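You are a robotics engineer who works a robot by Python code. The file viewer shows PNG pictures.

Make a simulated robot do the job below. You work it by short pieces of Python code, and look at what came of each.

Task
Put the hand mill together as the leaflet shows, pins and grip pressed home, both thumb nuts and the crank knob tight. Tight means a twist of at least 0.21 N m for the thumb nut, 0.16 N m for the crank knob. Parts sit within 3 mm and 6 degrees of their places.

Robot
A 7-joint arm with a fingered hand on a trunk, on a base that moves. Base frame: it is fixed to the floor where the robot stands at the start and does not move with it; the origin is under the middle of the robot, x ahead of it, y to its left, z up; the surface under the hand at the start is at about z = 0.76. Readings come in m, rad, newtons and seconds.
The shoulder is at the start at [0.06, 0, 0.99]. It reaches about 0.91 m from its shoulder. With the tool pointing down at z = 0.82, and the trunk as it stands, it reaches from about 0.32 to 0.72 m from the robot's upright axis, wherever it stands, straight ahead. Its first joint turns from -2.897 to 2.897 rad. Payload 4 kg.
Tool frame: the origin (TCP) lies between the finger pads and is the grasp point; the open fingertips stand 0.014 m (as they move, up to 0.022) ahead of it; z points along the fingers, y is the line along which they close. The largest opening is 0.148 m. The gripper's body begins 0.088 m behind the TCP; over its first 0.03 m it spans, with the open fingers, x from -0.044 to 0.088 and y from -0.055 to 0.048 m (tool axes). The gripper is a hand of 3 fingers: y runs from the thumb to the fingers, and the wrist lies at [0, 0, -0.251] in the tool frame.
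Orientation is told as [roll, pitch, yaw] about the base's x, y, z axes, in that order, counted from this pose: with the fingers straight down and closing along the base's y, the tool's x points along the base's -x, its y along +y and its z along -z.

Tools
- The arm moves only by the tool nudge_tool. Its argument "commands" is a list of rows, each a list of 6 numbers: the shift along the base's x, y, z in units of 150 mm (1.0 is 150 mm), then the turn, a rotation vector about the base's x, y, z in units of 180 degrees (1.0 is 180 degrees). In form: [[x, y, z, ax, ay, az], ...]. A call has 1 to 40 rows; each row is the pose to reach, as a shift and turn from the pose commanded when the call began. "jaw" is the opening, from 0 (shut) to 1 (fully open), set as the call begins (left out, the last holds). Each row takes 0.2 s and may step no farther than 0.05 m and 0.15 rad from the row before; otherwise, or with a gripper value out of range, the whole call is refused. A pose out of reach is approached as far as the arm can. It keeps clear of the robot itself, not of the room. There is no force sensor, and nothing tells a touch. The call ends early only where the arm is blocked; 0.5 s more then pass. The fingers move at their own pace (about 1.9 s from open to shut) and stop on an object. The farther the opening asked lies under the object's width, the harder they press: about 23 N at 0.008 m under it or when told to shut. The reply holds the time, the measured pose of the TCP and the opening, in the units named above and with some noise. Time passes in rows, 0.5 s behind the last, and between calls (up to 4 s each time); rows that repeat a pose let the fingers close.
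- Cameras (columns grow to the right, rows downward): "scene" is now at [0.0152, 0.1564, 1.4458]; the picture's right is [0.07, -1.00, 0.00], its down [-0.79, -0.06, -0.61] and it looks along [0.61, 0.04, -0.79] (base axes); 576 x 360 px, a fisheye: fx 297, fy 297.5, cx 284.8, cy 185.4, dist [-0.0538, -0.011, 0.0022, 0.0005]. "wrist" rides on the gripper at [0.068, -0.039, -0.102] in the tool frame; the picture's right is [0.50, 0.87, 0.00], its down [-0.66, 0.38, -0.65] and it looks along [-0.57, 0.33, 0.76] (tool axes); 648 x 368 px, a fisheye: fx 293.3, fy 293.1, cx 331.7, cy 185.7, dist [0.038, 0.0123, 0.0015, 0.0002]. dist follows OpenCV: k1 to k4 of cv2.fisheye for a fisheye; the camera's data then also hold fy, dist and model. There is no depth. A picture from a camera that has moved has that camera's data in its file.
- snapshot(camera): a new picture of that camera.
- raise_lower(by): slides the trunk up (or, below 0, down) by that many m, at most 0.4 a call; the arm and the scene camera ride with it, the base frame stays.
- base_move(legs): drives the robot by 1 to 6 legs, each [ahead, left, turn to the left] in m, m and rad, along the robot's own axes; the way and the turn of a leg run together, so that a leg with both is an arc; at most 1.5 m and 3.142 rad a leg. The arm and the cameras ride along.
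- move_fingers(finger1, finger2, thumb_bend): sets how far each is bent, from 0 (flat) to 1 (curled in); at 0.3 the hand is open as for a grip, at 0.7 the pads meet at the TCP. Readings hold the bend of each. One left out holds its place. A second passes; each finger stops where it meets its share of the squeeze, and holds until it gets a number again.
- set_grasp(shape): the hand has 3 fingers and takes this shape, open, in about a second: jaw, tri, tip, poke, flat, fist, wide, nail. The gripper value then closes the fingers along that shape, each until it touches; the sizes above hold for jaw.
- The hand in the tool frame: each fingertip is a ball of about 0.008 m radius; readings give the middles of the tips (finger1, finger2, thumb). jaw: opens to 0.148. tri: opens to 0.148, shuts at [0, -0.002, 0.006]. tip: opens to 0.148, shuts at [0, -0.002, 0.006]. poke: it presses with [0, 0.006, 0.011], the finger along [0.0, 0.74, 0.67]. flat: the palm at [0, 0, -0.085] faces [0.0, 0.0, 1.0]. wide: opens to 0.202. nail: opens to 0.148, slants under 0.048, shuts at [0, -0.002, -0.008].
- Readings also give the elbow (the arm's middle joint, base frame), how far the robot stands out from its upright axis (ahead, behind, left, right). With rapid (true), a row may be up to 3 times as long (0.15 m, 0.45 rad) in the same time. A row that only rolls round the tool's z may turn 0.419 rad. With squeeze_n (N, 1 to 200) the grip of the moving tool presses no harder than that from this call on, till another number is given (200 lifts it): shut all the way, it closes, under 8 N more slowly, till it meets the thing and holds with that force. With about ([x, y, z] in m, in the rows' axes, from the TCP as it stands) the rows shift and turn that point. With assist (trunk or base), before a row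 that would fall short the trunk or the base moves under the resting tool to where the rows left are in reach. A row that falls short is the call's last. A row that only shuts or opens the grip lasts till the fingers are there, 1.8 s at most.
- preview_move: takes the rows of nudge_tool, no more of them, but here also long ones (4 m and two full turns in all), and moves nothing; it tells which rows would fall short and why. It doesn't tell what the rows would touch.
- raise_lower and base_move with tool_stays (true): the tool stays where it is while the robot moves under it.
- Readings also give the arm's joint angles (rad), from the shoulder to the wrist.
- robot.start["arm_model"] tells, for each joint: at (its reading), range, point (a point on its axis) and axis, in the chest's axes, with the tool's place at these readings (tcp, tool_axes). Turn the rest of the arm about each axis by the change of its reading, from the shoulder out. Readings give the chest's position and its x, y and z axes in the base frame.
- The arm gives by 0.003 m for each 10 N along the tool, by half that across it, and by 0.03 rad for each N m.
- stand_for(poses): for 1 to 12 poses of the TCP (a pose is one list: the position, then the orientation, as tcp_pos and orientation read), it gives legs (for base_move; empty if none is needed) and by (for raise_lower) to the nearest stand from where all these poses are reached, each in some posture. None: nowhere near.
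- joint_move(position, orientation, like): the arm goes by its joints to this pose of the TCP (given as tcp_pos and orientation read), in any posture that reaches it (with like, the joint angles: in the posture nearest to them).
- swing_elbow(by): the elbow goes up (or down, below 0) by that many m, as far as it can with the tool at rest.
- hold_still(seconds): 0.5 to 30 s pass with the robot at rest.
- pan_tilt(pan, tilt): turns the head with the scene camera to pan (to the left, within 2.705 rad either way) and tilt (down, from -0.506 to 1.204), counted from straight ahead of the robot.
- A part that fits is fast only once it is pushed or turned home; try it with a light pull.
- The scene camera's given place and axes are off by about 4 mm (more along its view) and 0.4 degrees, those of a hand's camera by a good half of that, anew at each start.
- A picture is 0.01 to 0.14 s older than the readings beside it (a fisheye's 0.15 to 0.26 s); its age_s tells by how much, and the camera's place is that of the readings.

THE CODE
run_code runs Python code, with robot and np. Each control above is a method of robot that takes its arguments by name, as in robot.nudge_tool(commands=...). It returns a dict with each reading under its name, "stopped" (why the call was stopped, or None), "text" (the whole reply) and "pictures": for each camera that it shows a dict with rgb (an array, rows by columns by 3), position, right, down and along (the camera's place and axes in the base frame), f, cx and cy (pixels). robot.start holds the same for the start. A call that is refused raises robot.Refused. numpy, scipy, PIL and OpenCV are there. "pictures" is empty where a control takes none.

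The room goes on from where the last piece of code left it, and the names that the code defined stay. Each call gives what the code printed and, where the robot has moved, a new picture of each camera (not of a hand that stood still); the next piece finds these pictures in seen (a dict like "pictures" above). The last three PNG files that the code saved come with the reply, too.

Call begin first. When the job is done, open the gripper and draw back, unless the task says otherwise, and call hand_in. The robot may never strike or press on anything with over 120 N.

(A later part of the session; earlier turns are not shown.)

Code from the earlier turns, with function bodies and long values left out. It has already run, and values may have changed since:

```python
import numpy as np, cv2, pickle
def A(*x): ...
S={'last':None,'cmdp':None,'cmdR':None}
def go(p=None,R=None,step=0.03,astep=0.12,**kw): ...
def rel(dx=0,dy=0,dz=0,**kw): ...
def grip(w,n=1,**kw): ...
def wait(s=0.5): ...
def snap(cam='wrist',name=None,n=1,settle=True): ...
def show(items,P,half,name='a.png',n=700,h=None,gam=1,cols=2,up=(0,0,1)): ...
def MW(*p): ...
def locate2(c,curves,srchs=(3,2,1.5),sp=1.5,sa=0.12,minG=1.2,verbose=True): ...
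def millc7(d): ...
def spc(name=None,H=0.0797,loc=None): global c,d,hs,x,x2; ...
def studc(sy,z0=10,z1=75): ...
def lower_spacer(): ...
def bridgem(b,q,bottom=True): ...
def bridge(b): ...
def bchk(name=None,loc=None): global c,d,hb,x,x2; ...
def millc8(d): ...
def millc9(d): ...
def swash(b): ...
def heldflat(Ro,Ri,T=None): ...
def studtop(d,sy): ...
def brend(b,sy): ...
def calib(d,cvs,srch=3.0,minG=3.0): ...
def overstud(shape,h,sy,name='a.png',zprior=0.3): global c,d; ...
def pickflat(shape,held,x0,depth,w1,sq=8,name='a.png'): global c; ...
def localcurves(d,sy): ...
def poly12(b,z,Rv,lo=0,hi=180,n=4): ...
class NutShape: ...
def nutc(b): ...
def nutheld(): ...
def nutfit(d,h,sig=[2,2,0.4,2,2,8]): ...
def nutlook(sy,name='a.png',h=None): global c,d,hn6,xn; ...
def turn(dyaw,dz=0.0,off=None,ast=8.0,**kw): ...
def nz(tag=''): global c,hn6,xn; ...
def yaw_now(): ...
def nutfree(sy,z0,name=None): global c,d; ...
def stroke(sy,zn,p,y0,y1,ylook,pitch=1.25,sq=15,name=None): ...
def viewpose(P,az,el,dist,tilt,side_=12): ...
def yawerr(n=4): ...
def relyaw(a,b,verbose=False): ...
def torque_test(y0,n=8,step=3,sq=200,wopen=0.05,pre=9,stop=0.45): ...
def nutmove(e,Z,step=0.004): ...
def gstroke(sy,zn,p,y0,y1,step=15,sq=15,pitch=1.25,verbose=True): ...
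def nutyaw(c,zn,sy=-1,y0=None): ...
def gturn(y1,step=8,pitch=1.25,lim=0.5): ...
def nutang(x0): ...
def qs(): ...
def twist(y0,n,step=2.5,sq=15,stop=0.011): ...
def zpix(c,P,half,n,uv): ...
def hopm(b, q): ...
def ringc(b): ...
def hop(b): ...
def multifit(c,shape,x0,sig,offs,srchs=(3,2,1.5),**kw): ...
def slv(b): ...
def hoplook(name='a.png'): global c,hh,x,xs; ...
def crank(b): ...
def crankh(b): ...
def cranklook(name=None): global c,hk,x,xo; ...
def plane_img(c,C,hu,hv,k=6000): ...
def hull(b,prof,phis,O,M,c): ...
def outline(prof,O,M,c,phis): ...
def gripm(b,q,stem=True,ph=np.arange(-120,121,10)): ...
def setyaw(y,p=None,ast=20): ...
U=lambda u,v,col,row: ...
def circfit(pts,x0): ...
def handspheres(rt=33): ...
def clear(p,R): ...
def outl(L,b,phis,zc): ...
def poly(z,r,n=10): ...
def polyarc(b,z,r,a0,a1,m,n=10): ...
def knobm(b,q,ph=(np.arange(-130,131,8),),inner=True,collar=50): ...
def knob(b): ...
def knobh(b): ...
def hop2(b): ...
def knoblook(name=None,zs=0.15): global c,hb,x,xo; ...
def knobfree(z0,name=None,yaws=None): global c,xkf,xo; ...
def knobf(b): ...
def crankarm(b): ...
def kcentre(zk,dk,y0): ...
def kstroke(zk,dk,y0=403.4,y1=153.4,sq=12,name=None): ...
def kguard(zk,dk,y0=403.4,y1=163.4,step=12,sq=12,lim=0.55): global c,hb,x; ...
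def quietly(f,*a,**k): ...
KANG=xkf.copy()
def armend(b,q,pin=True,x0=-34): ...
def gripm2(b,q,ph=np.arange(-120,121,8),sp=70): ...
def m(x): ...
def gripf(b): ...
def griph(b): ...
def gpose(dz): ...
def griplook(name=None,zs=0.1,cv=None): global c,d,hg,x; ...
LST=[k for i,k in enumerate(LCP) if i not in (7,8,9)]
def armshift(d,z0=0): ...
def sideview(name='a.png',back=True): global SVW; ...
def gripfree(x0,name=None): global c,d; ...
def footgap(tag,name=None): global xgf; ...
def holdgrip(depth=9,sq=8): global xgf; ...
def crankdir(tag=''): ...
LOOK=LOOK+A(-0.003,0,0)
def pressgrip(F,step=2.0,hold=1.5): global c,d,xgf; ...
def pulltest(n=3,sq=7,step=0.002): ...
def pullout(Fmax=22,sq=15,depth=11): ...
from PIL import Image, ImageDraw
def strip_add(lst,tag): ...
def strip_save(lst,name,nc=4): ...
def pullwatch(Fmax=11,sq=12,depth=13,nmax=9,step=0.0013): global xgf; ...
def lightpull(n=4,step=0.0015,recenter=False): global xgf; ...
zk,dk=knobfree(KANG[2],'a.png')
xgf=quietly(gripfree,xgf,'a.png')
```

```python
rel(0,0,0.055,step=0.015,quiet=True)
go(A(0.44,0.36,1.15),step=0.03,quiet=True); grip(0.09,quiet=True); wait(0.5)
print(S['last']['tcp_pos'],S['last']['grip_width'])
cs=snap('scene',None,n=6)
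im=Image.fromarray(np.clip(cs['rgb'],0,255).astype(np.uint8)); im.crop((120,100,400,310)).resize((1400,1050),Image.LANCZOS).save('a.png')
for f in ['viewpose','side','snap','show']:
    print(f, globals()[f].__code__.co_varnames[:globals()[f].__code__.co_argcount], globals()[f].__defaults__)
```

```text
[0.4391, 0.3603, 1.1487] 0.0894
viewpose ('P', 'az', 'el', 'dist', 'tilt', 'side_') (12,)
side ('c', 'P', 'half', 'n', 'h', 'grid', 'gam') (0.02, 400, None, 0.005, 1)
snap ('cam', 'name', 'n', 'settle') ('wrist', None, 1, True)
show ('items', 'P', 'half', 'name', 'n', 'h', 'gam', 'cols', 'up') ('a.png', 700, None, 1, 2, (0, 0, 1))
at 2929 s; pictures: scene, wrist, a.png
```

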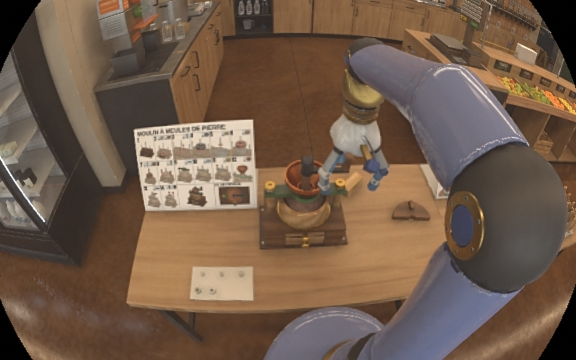

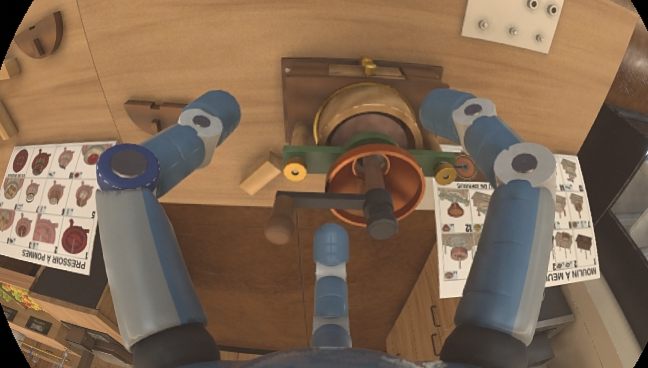

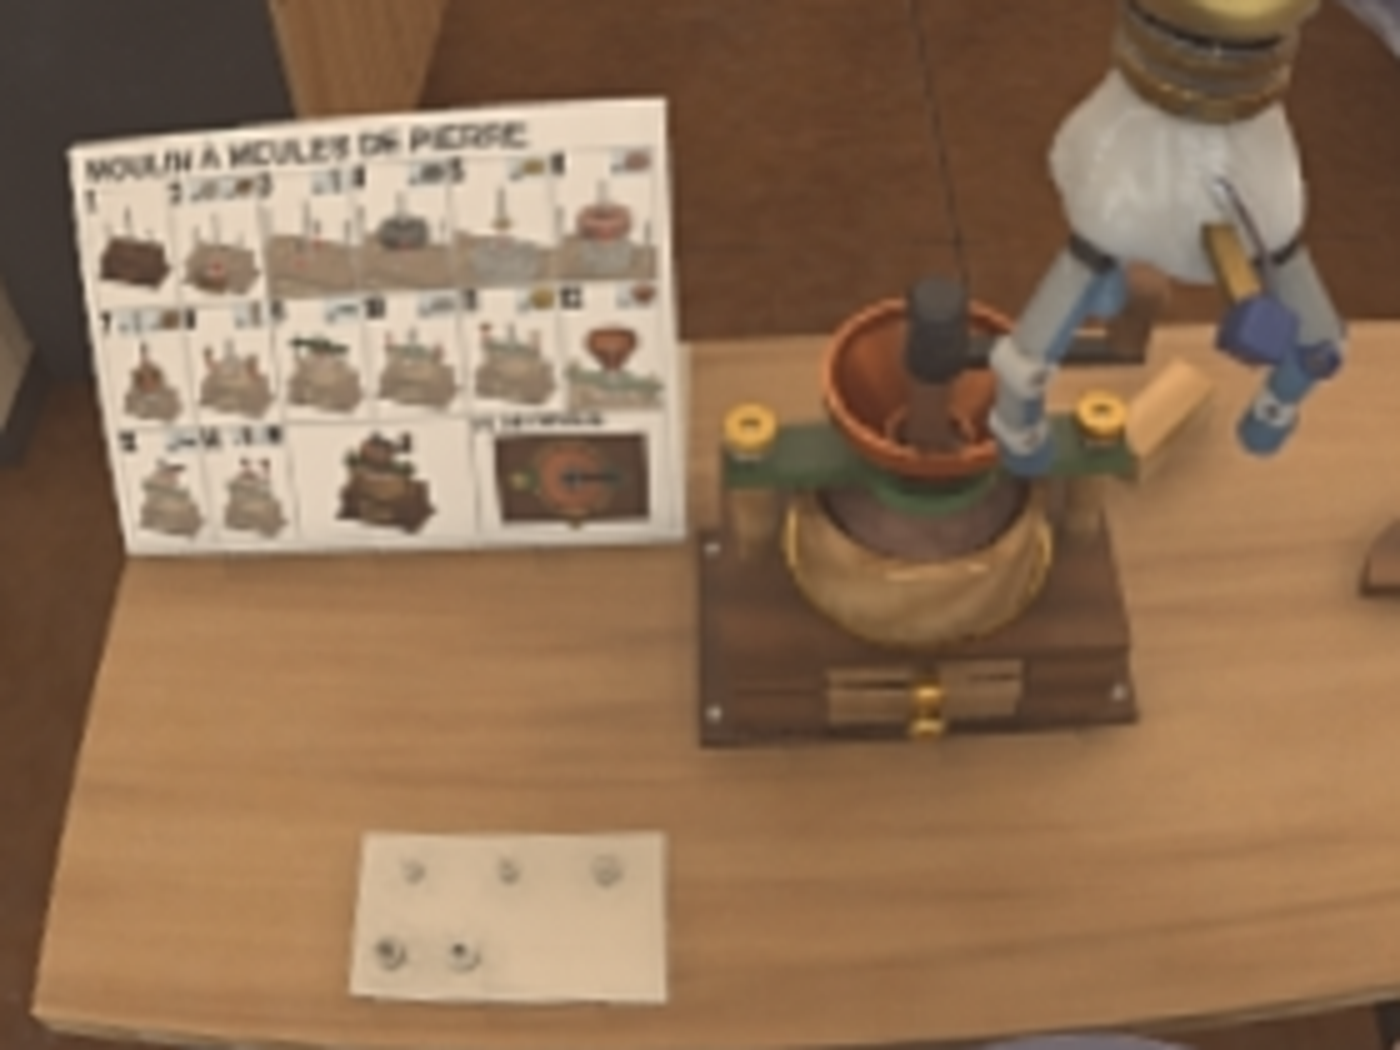

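```python
c=snap('wrist',None,n=6); d=locate2(c,lambda d:LST,srchs=(3,2,1.5),sp=2,sa=0.2,verbose=False)
im=Image.fromarray(np.clip(c['rgb'],0,255).astype(np.uint8)); im.crop((240,0,600,250)).rotate(180).resize((1440,1000),Image.LANCZOS).save('a.png')
s0=robot.start['pictures']['scene']
Image.fromarray(s0['rgb']).resize((1440,900),Image.LANCZOS).save('b.png')
print(s0['position'])
```

```text
[0.0152 0.1564 1.4458]
at 2929 s; pictures: scene, wrist, a.png, b.png
```

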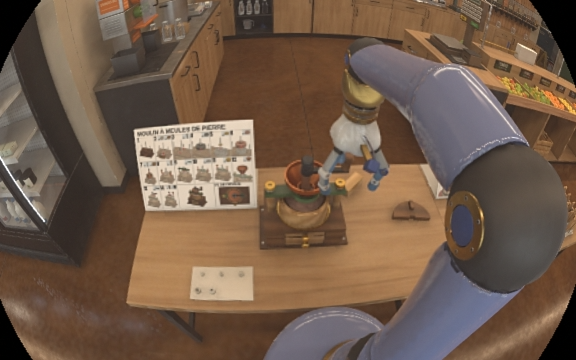

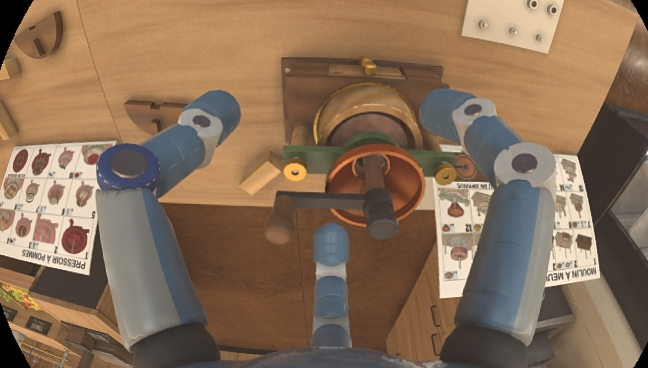

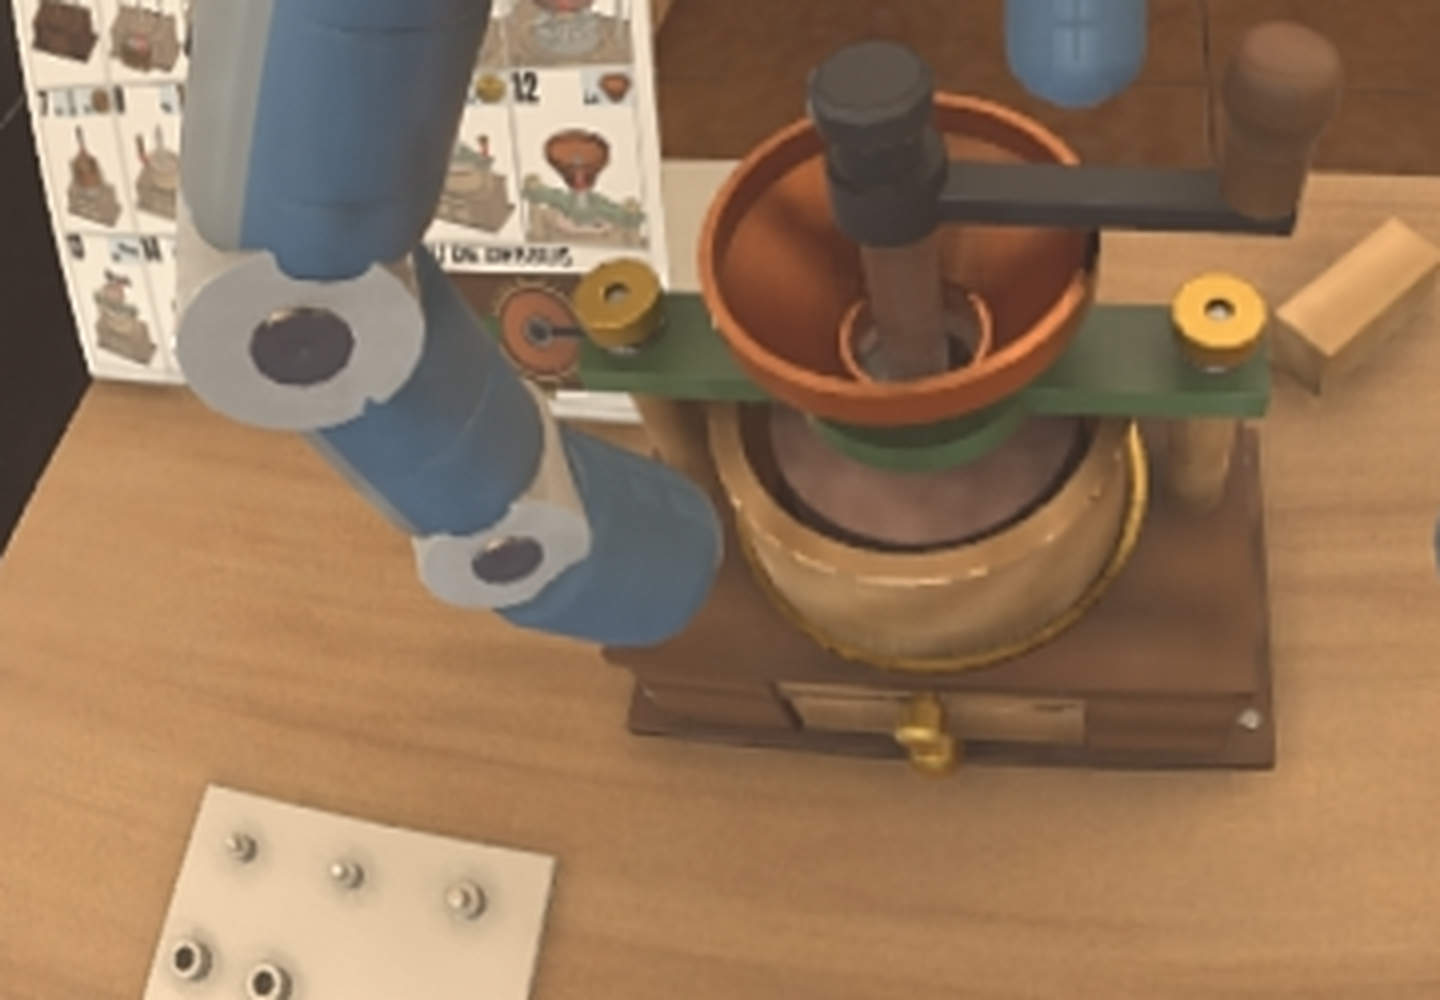

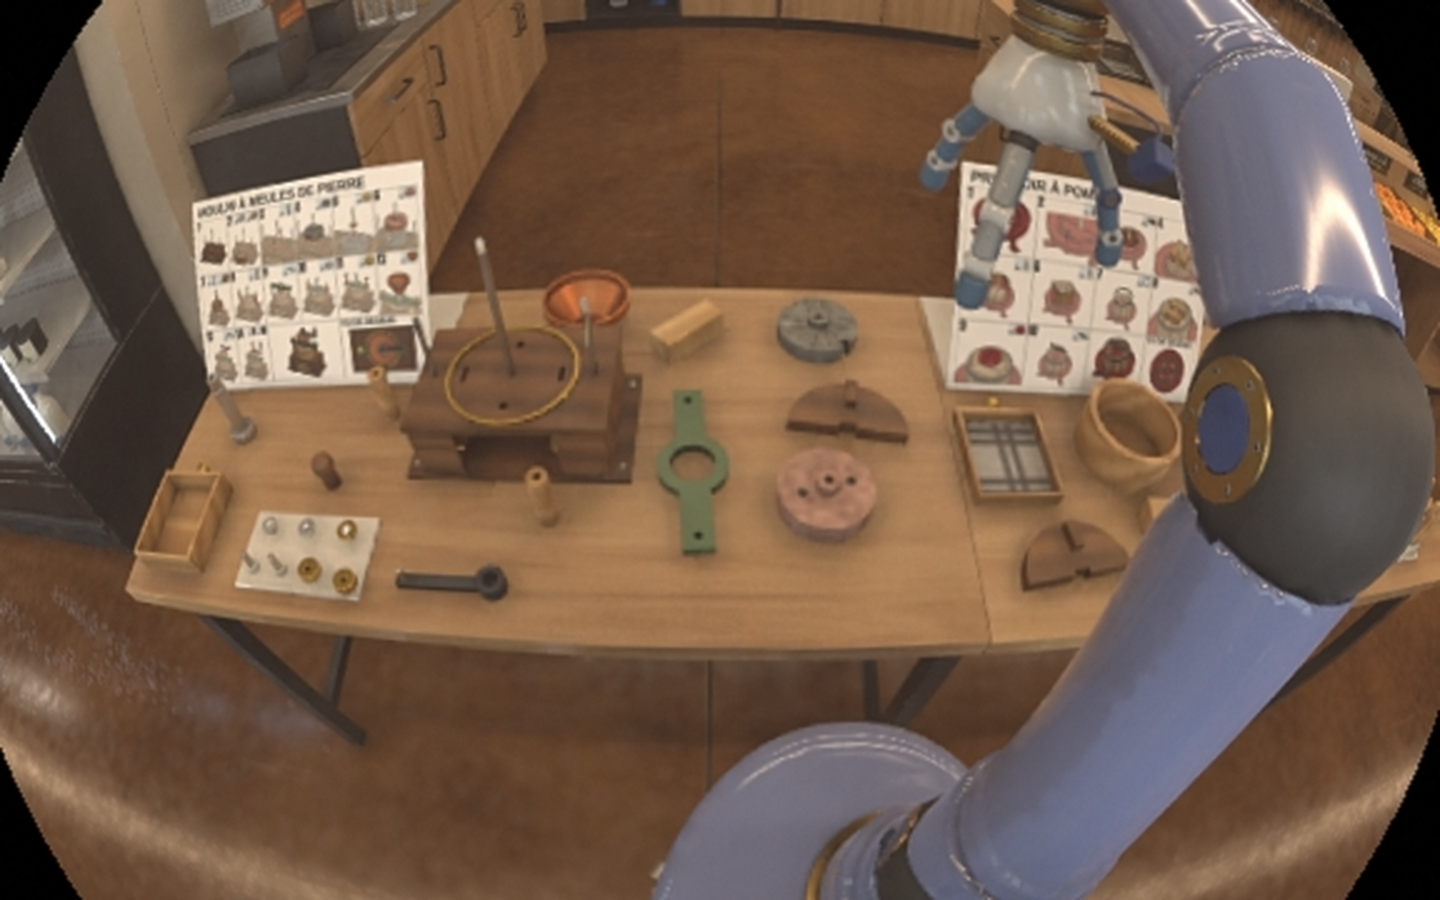

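```python
go(A(0.40,0.415,1.15),step=0.03,quiet=True); go(A(0.40,0.415,0.96),step=0.03,quiet=True); wait(0.5)
c=snap('wrist',None,n=6)
show([(c,[])],MW(-80,0,-35),0.07,'a.png',1000,gam=0.8)
go(A(0.40,0.415,1.15),step=0.03,quiet=True); go(A(0.36,0.36,1.17),step=0.03,quiet=True); wait(0.5)
import cv2
def ortho(cam,z=0.775,x0=0.3,x1=0.85,y0=-0.45,y1=0.85,res=0.001):
    X,Y=np.meshgrid(np.arange(x1,x0,-res),np.arange(y1,y0,-res),indexing='ij')
    P=np.stack([X,Y,np.full_like(X,z)],-1)-np.array(cam['position'])
    u=P@np.array(cam['right']); v=P@np.array(cam['down']); w=P@np.array(cam['along'])
    r=np.hypot(u,v); th=np.arctan2(r,w); k=cam['dist']; td=th*(1+k[0]*th**2+k[1]*th**4+k[2]*th**6+k[3]*th**8)
    return cv2.remap(np.clip(cam['rgb'],0,255).astype(np.uint8),(cam['cx']+cam['f']*td*u/r).astype(np.float32),(cam['cy']+cam['fy']*td*v/r).astype(np.float32),cv2.INTER_CUBIC)
cs=snap('scene',None,n=4); cw=snap('wrist',None,n=4)
Image.fromarray(np.vstack([ortho(s0),ortho(cs),ortho(cw)])).save('b.png')
print(S['last']['tcp_pos'],S['last']['grip_width'])
```

```text
[0.3591, 0.3573, 1.1697] 0.0895
at 2938 s; pictures: scene, wrist, a.png, b.png
```

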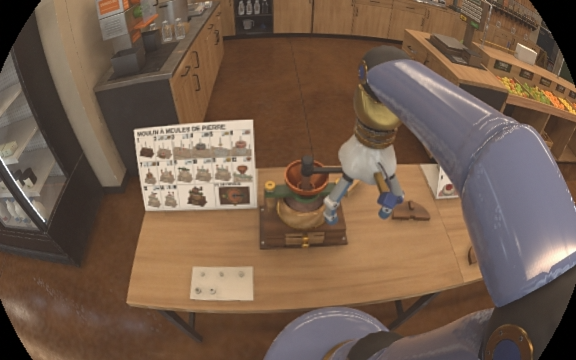

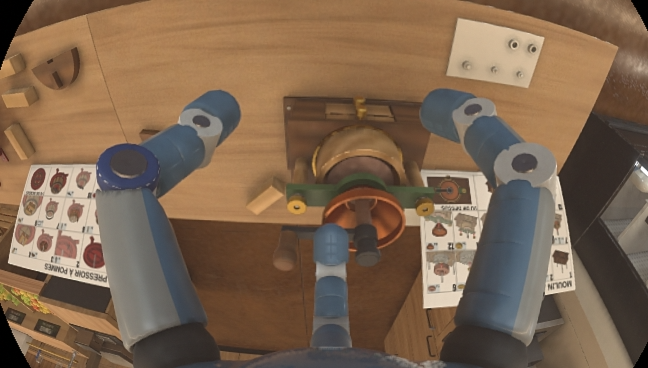

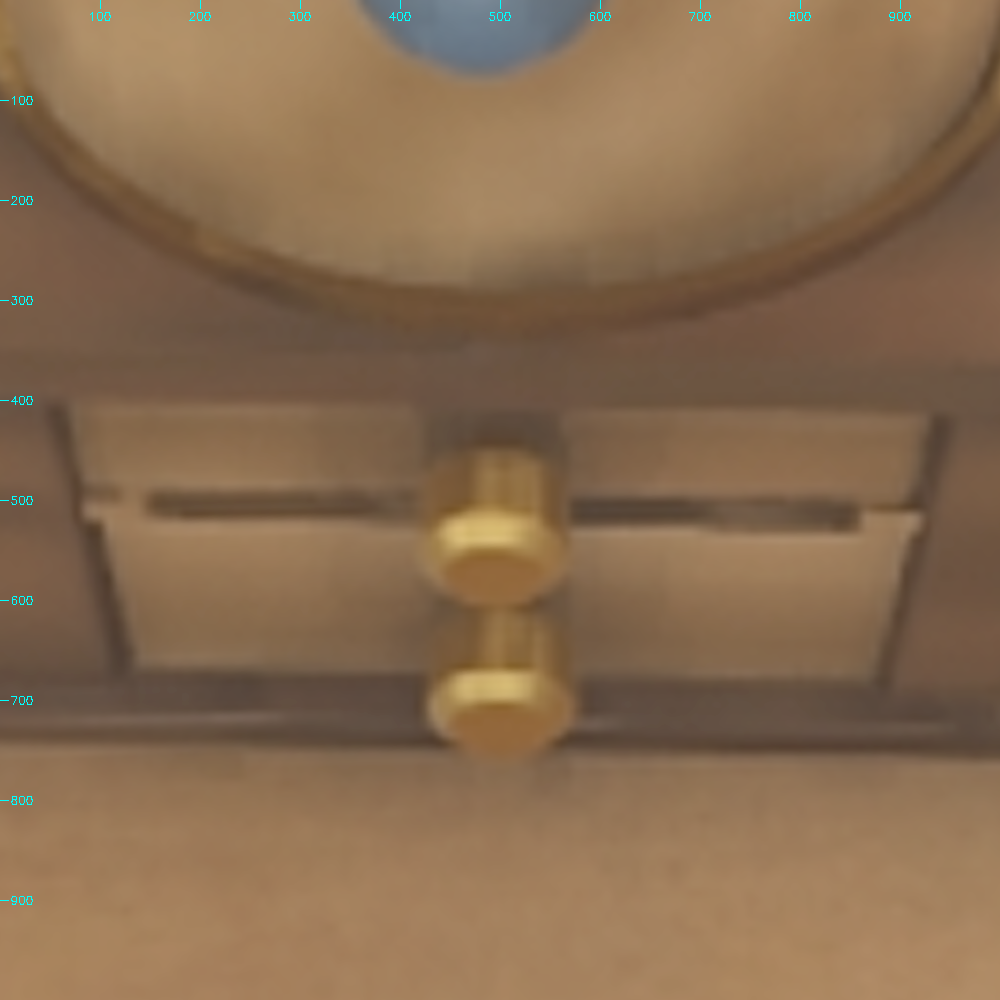

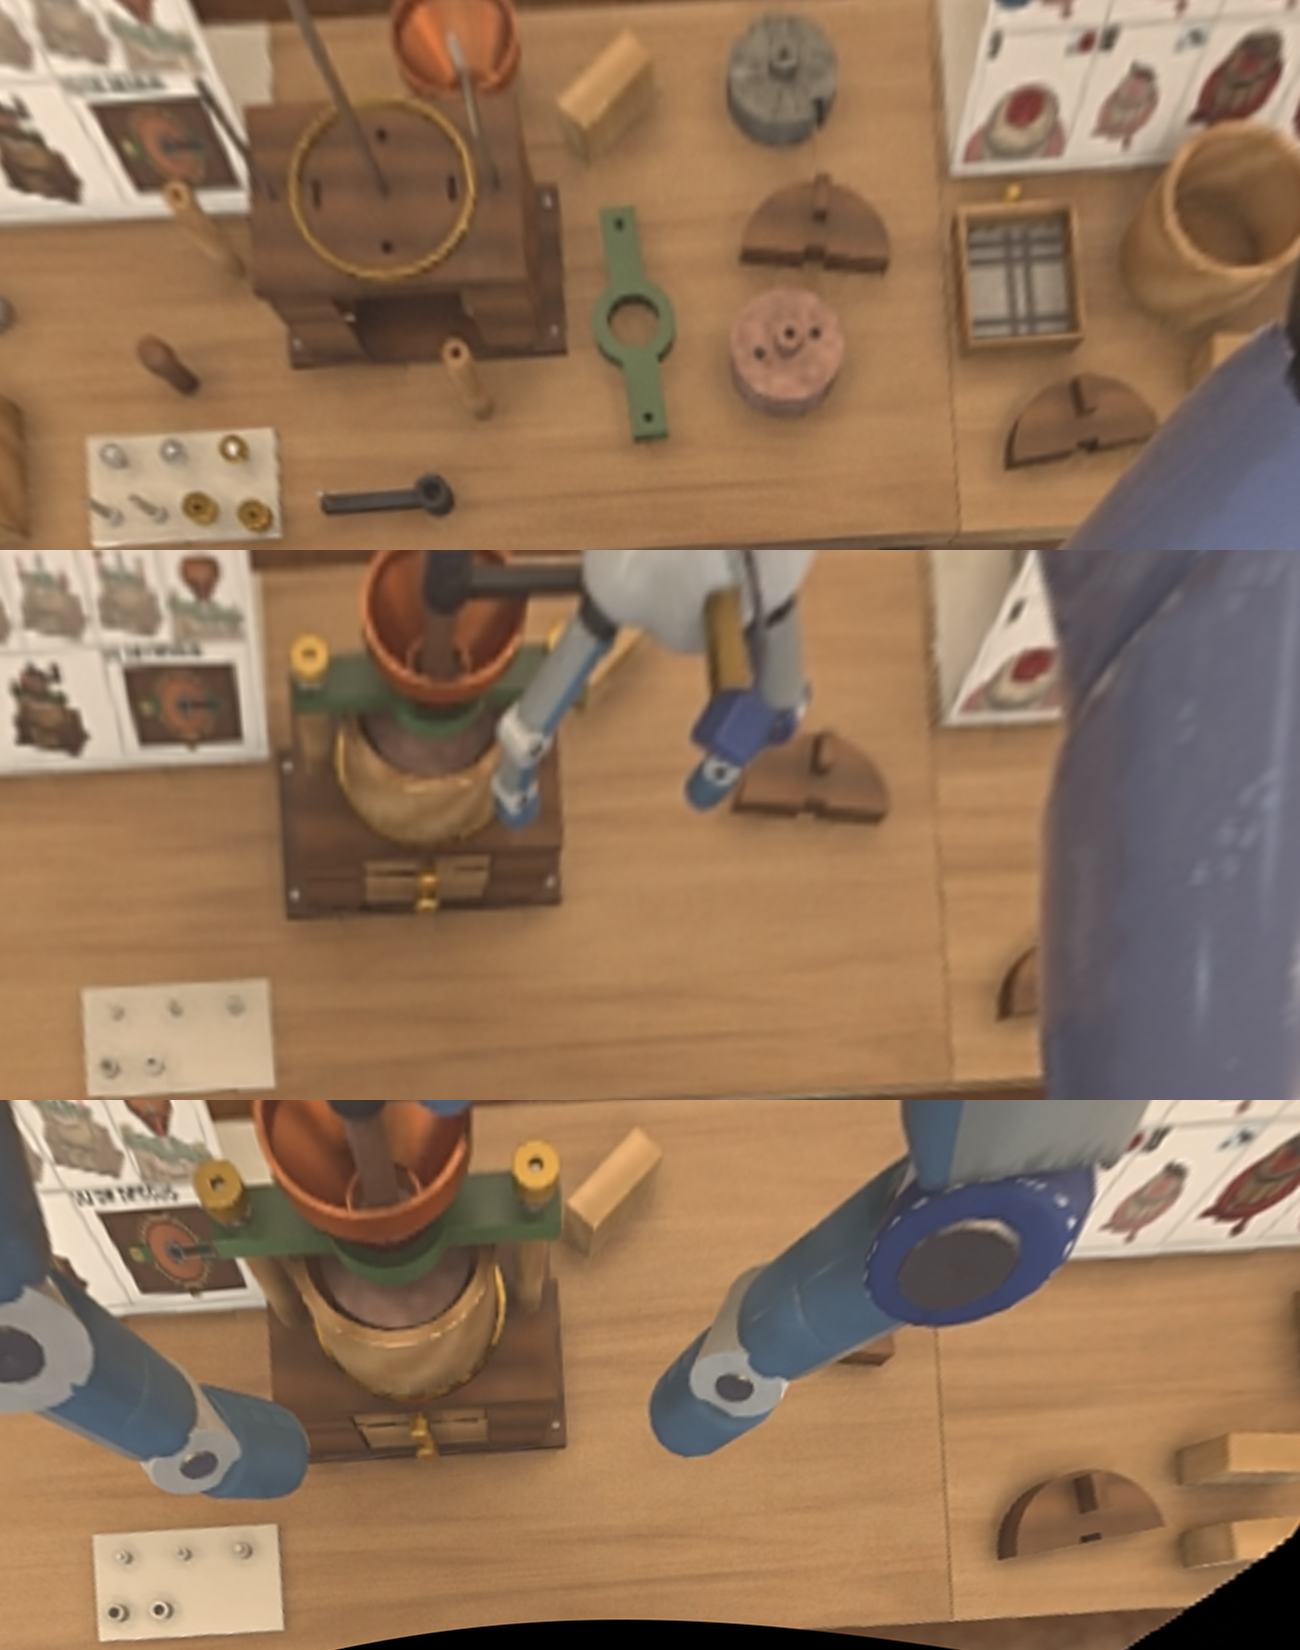

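Request:
hand_in()

```text
Handed in.
```

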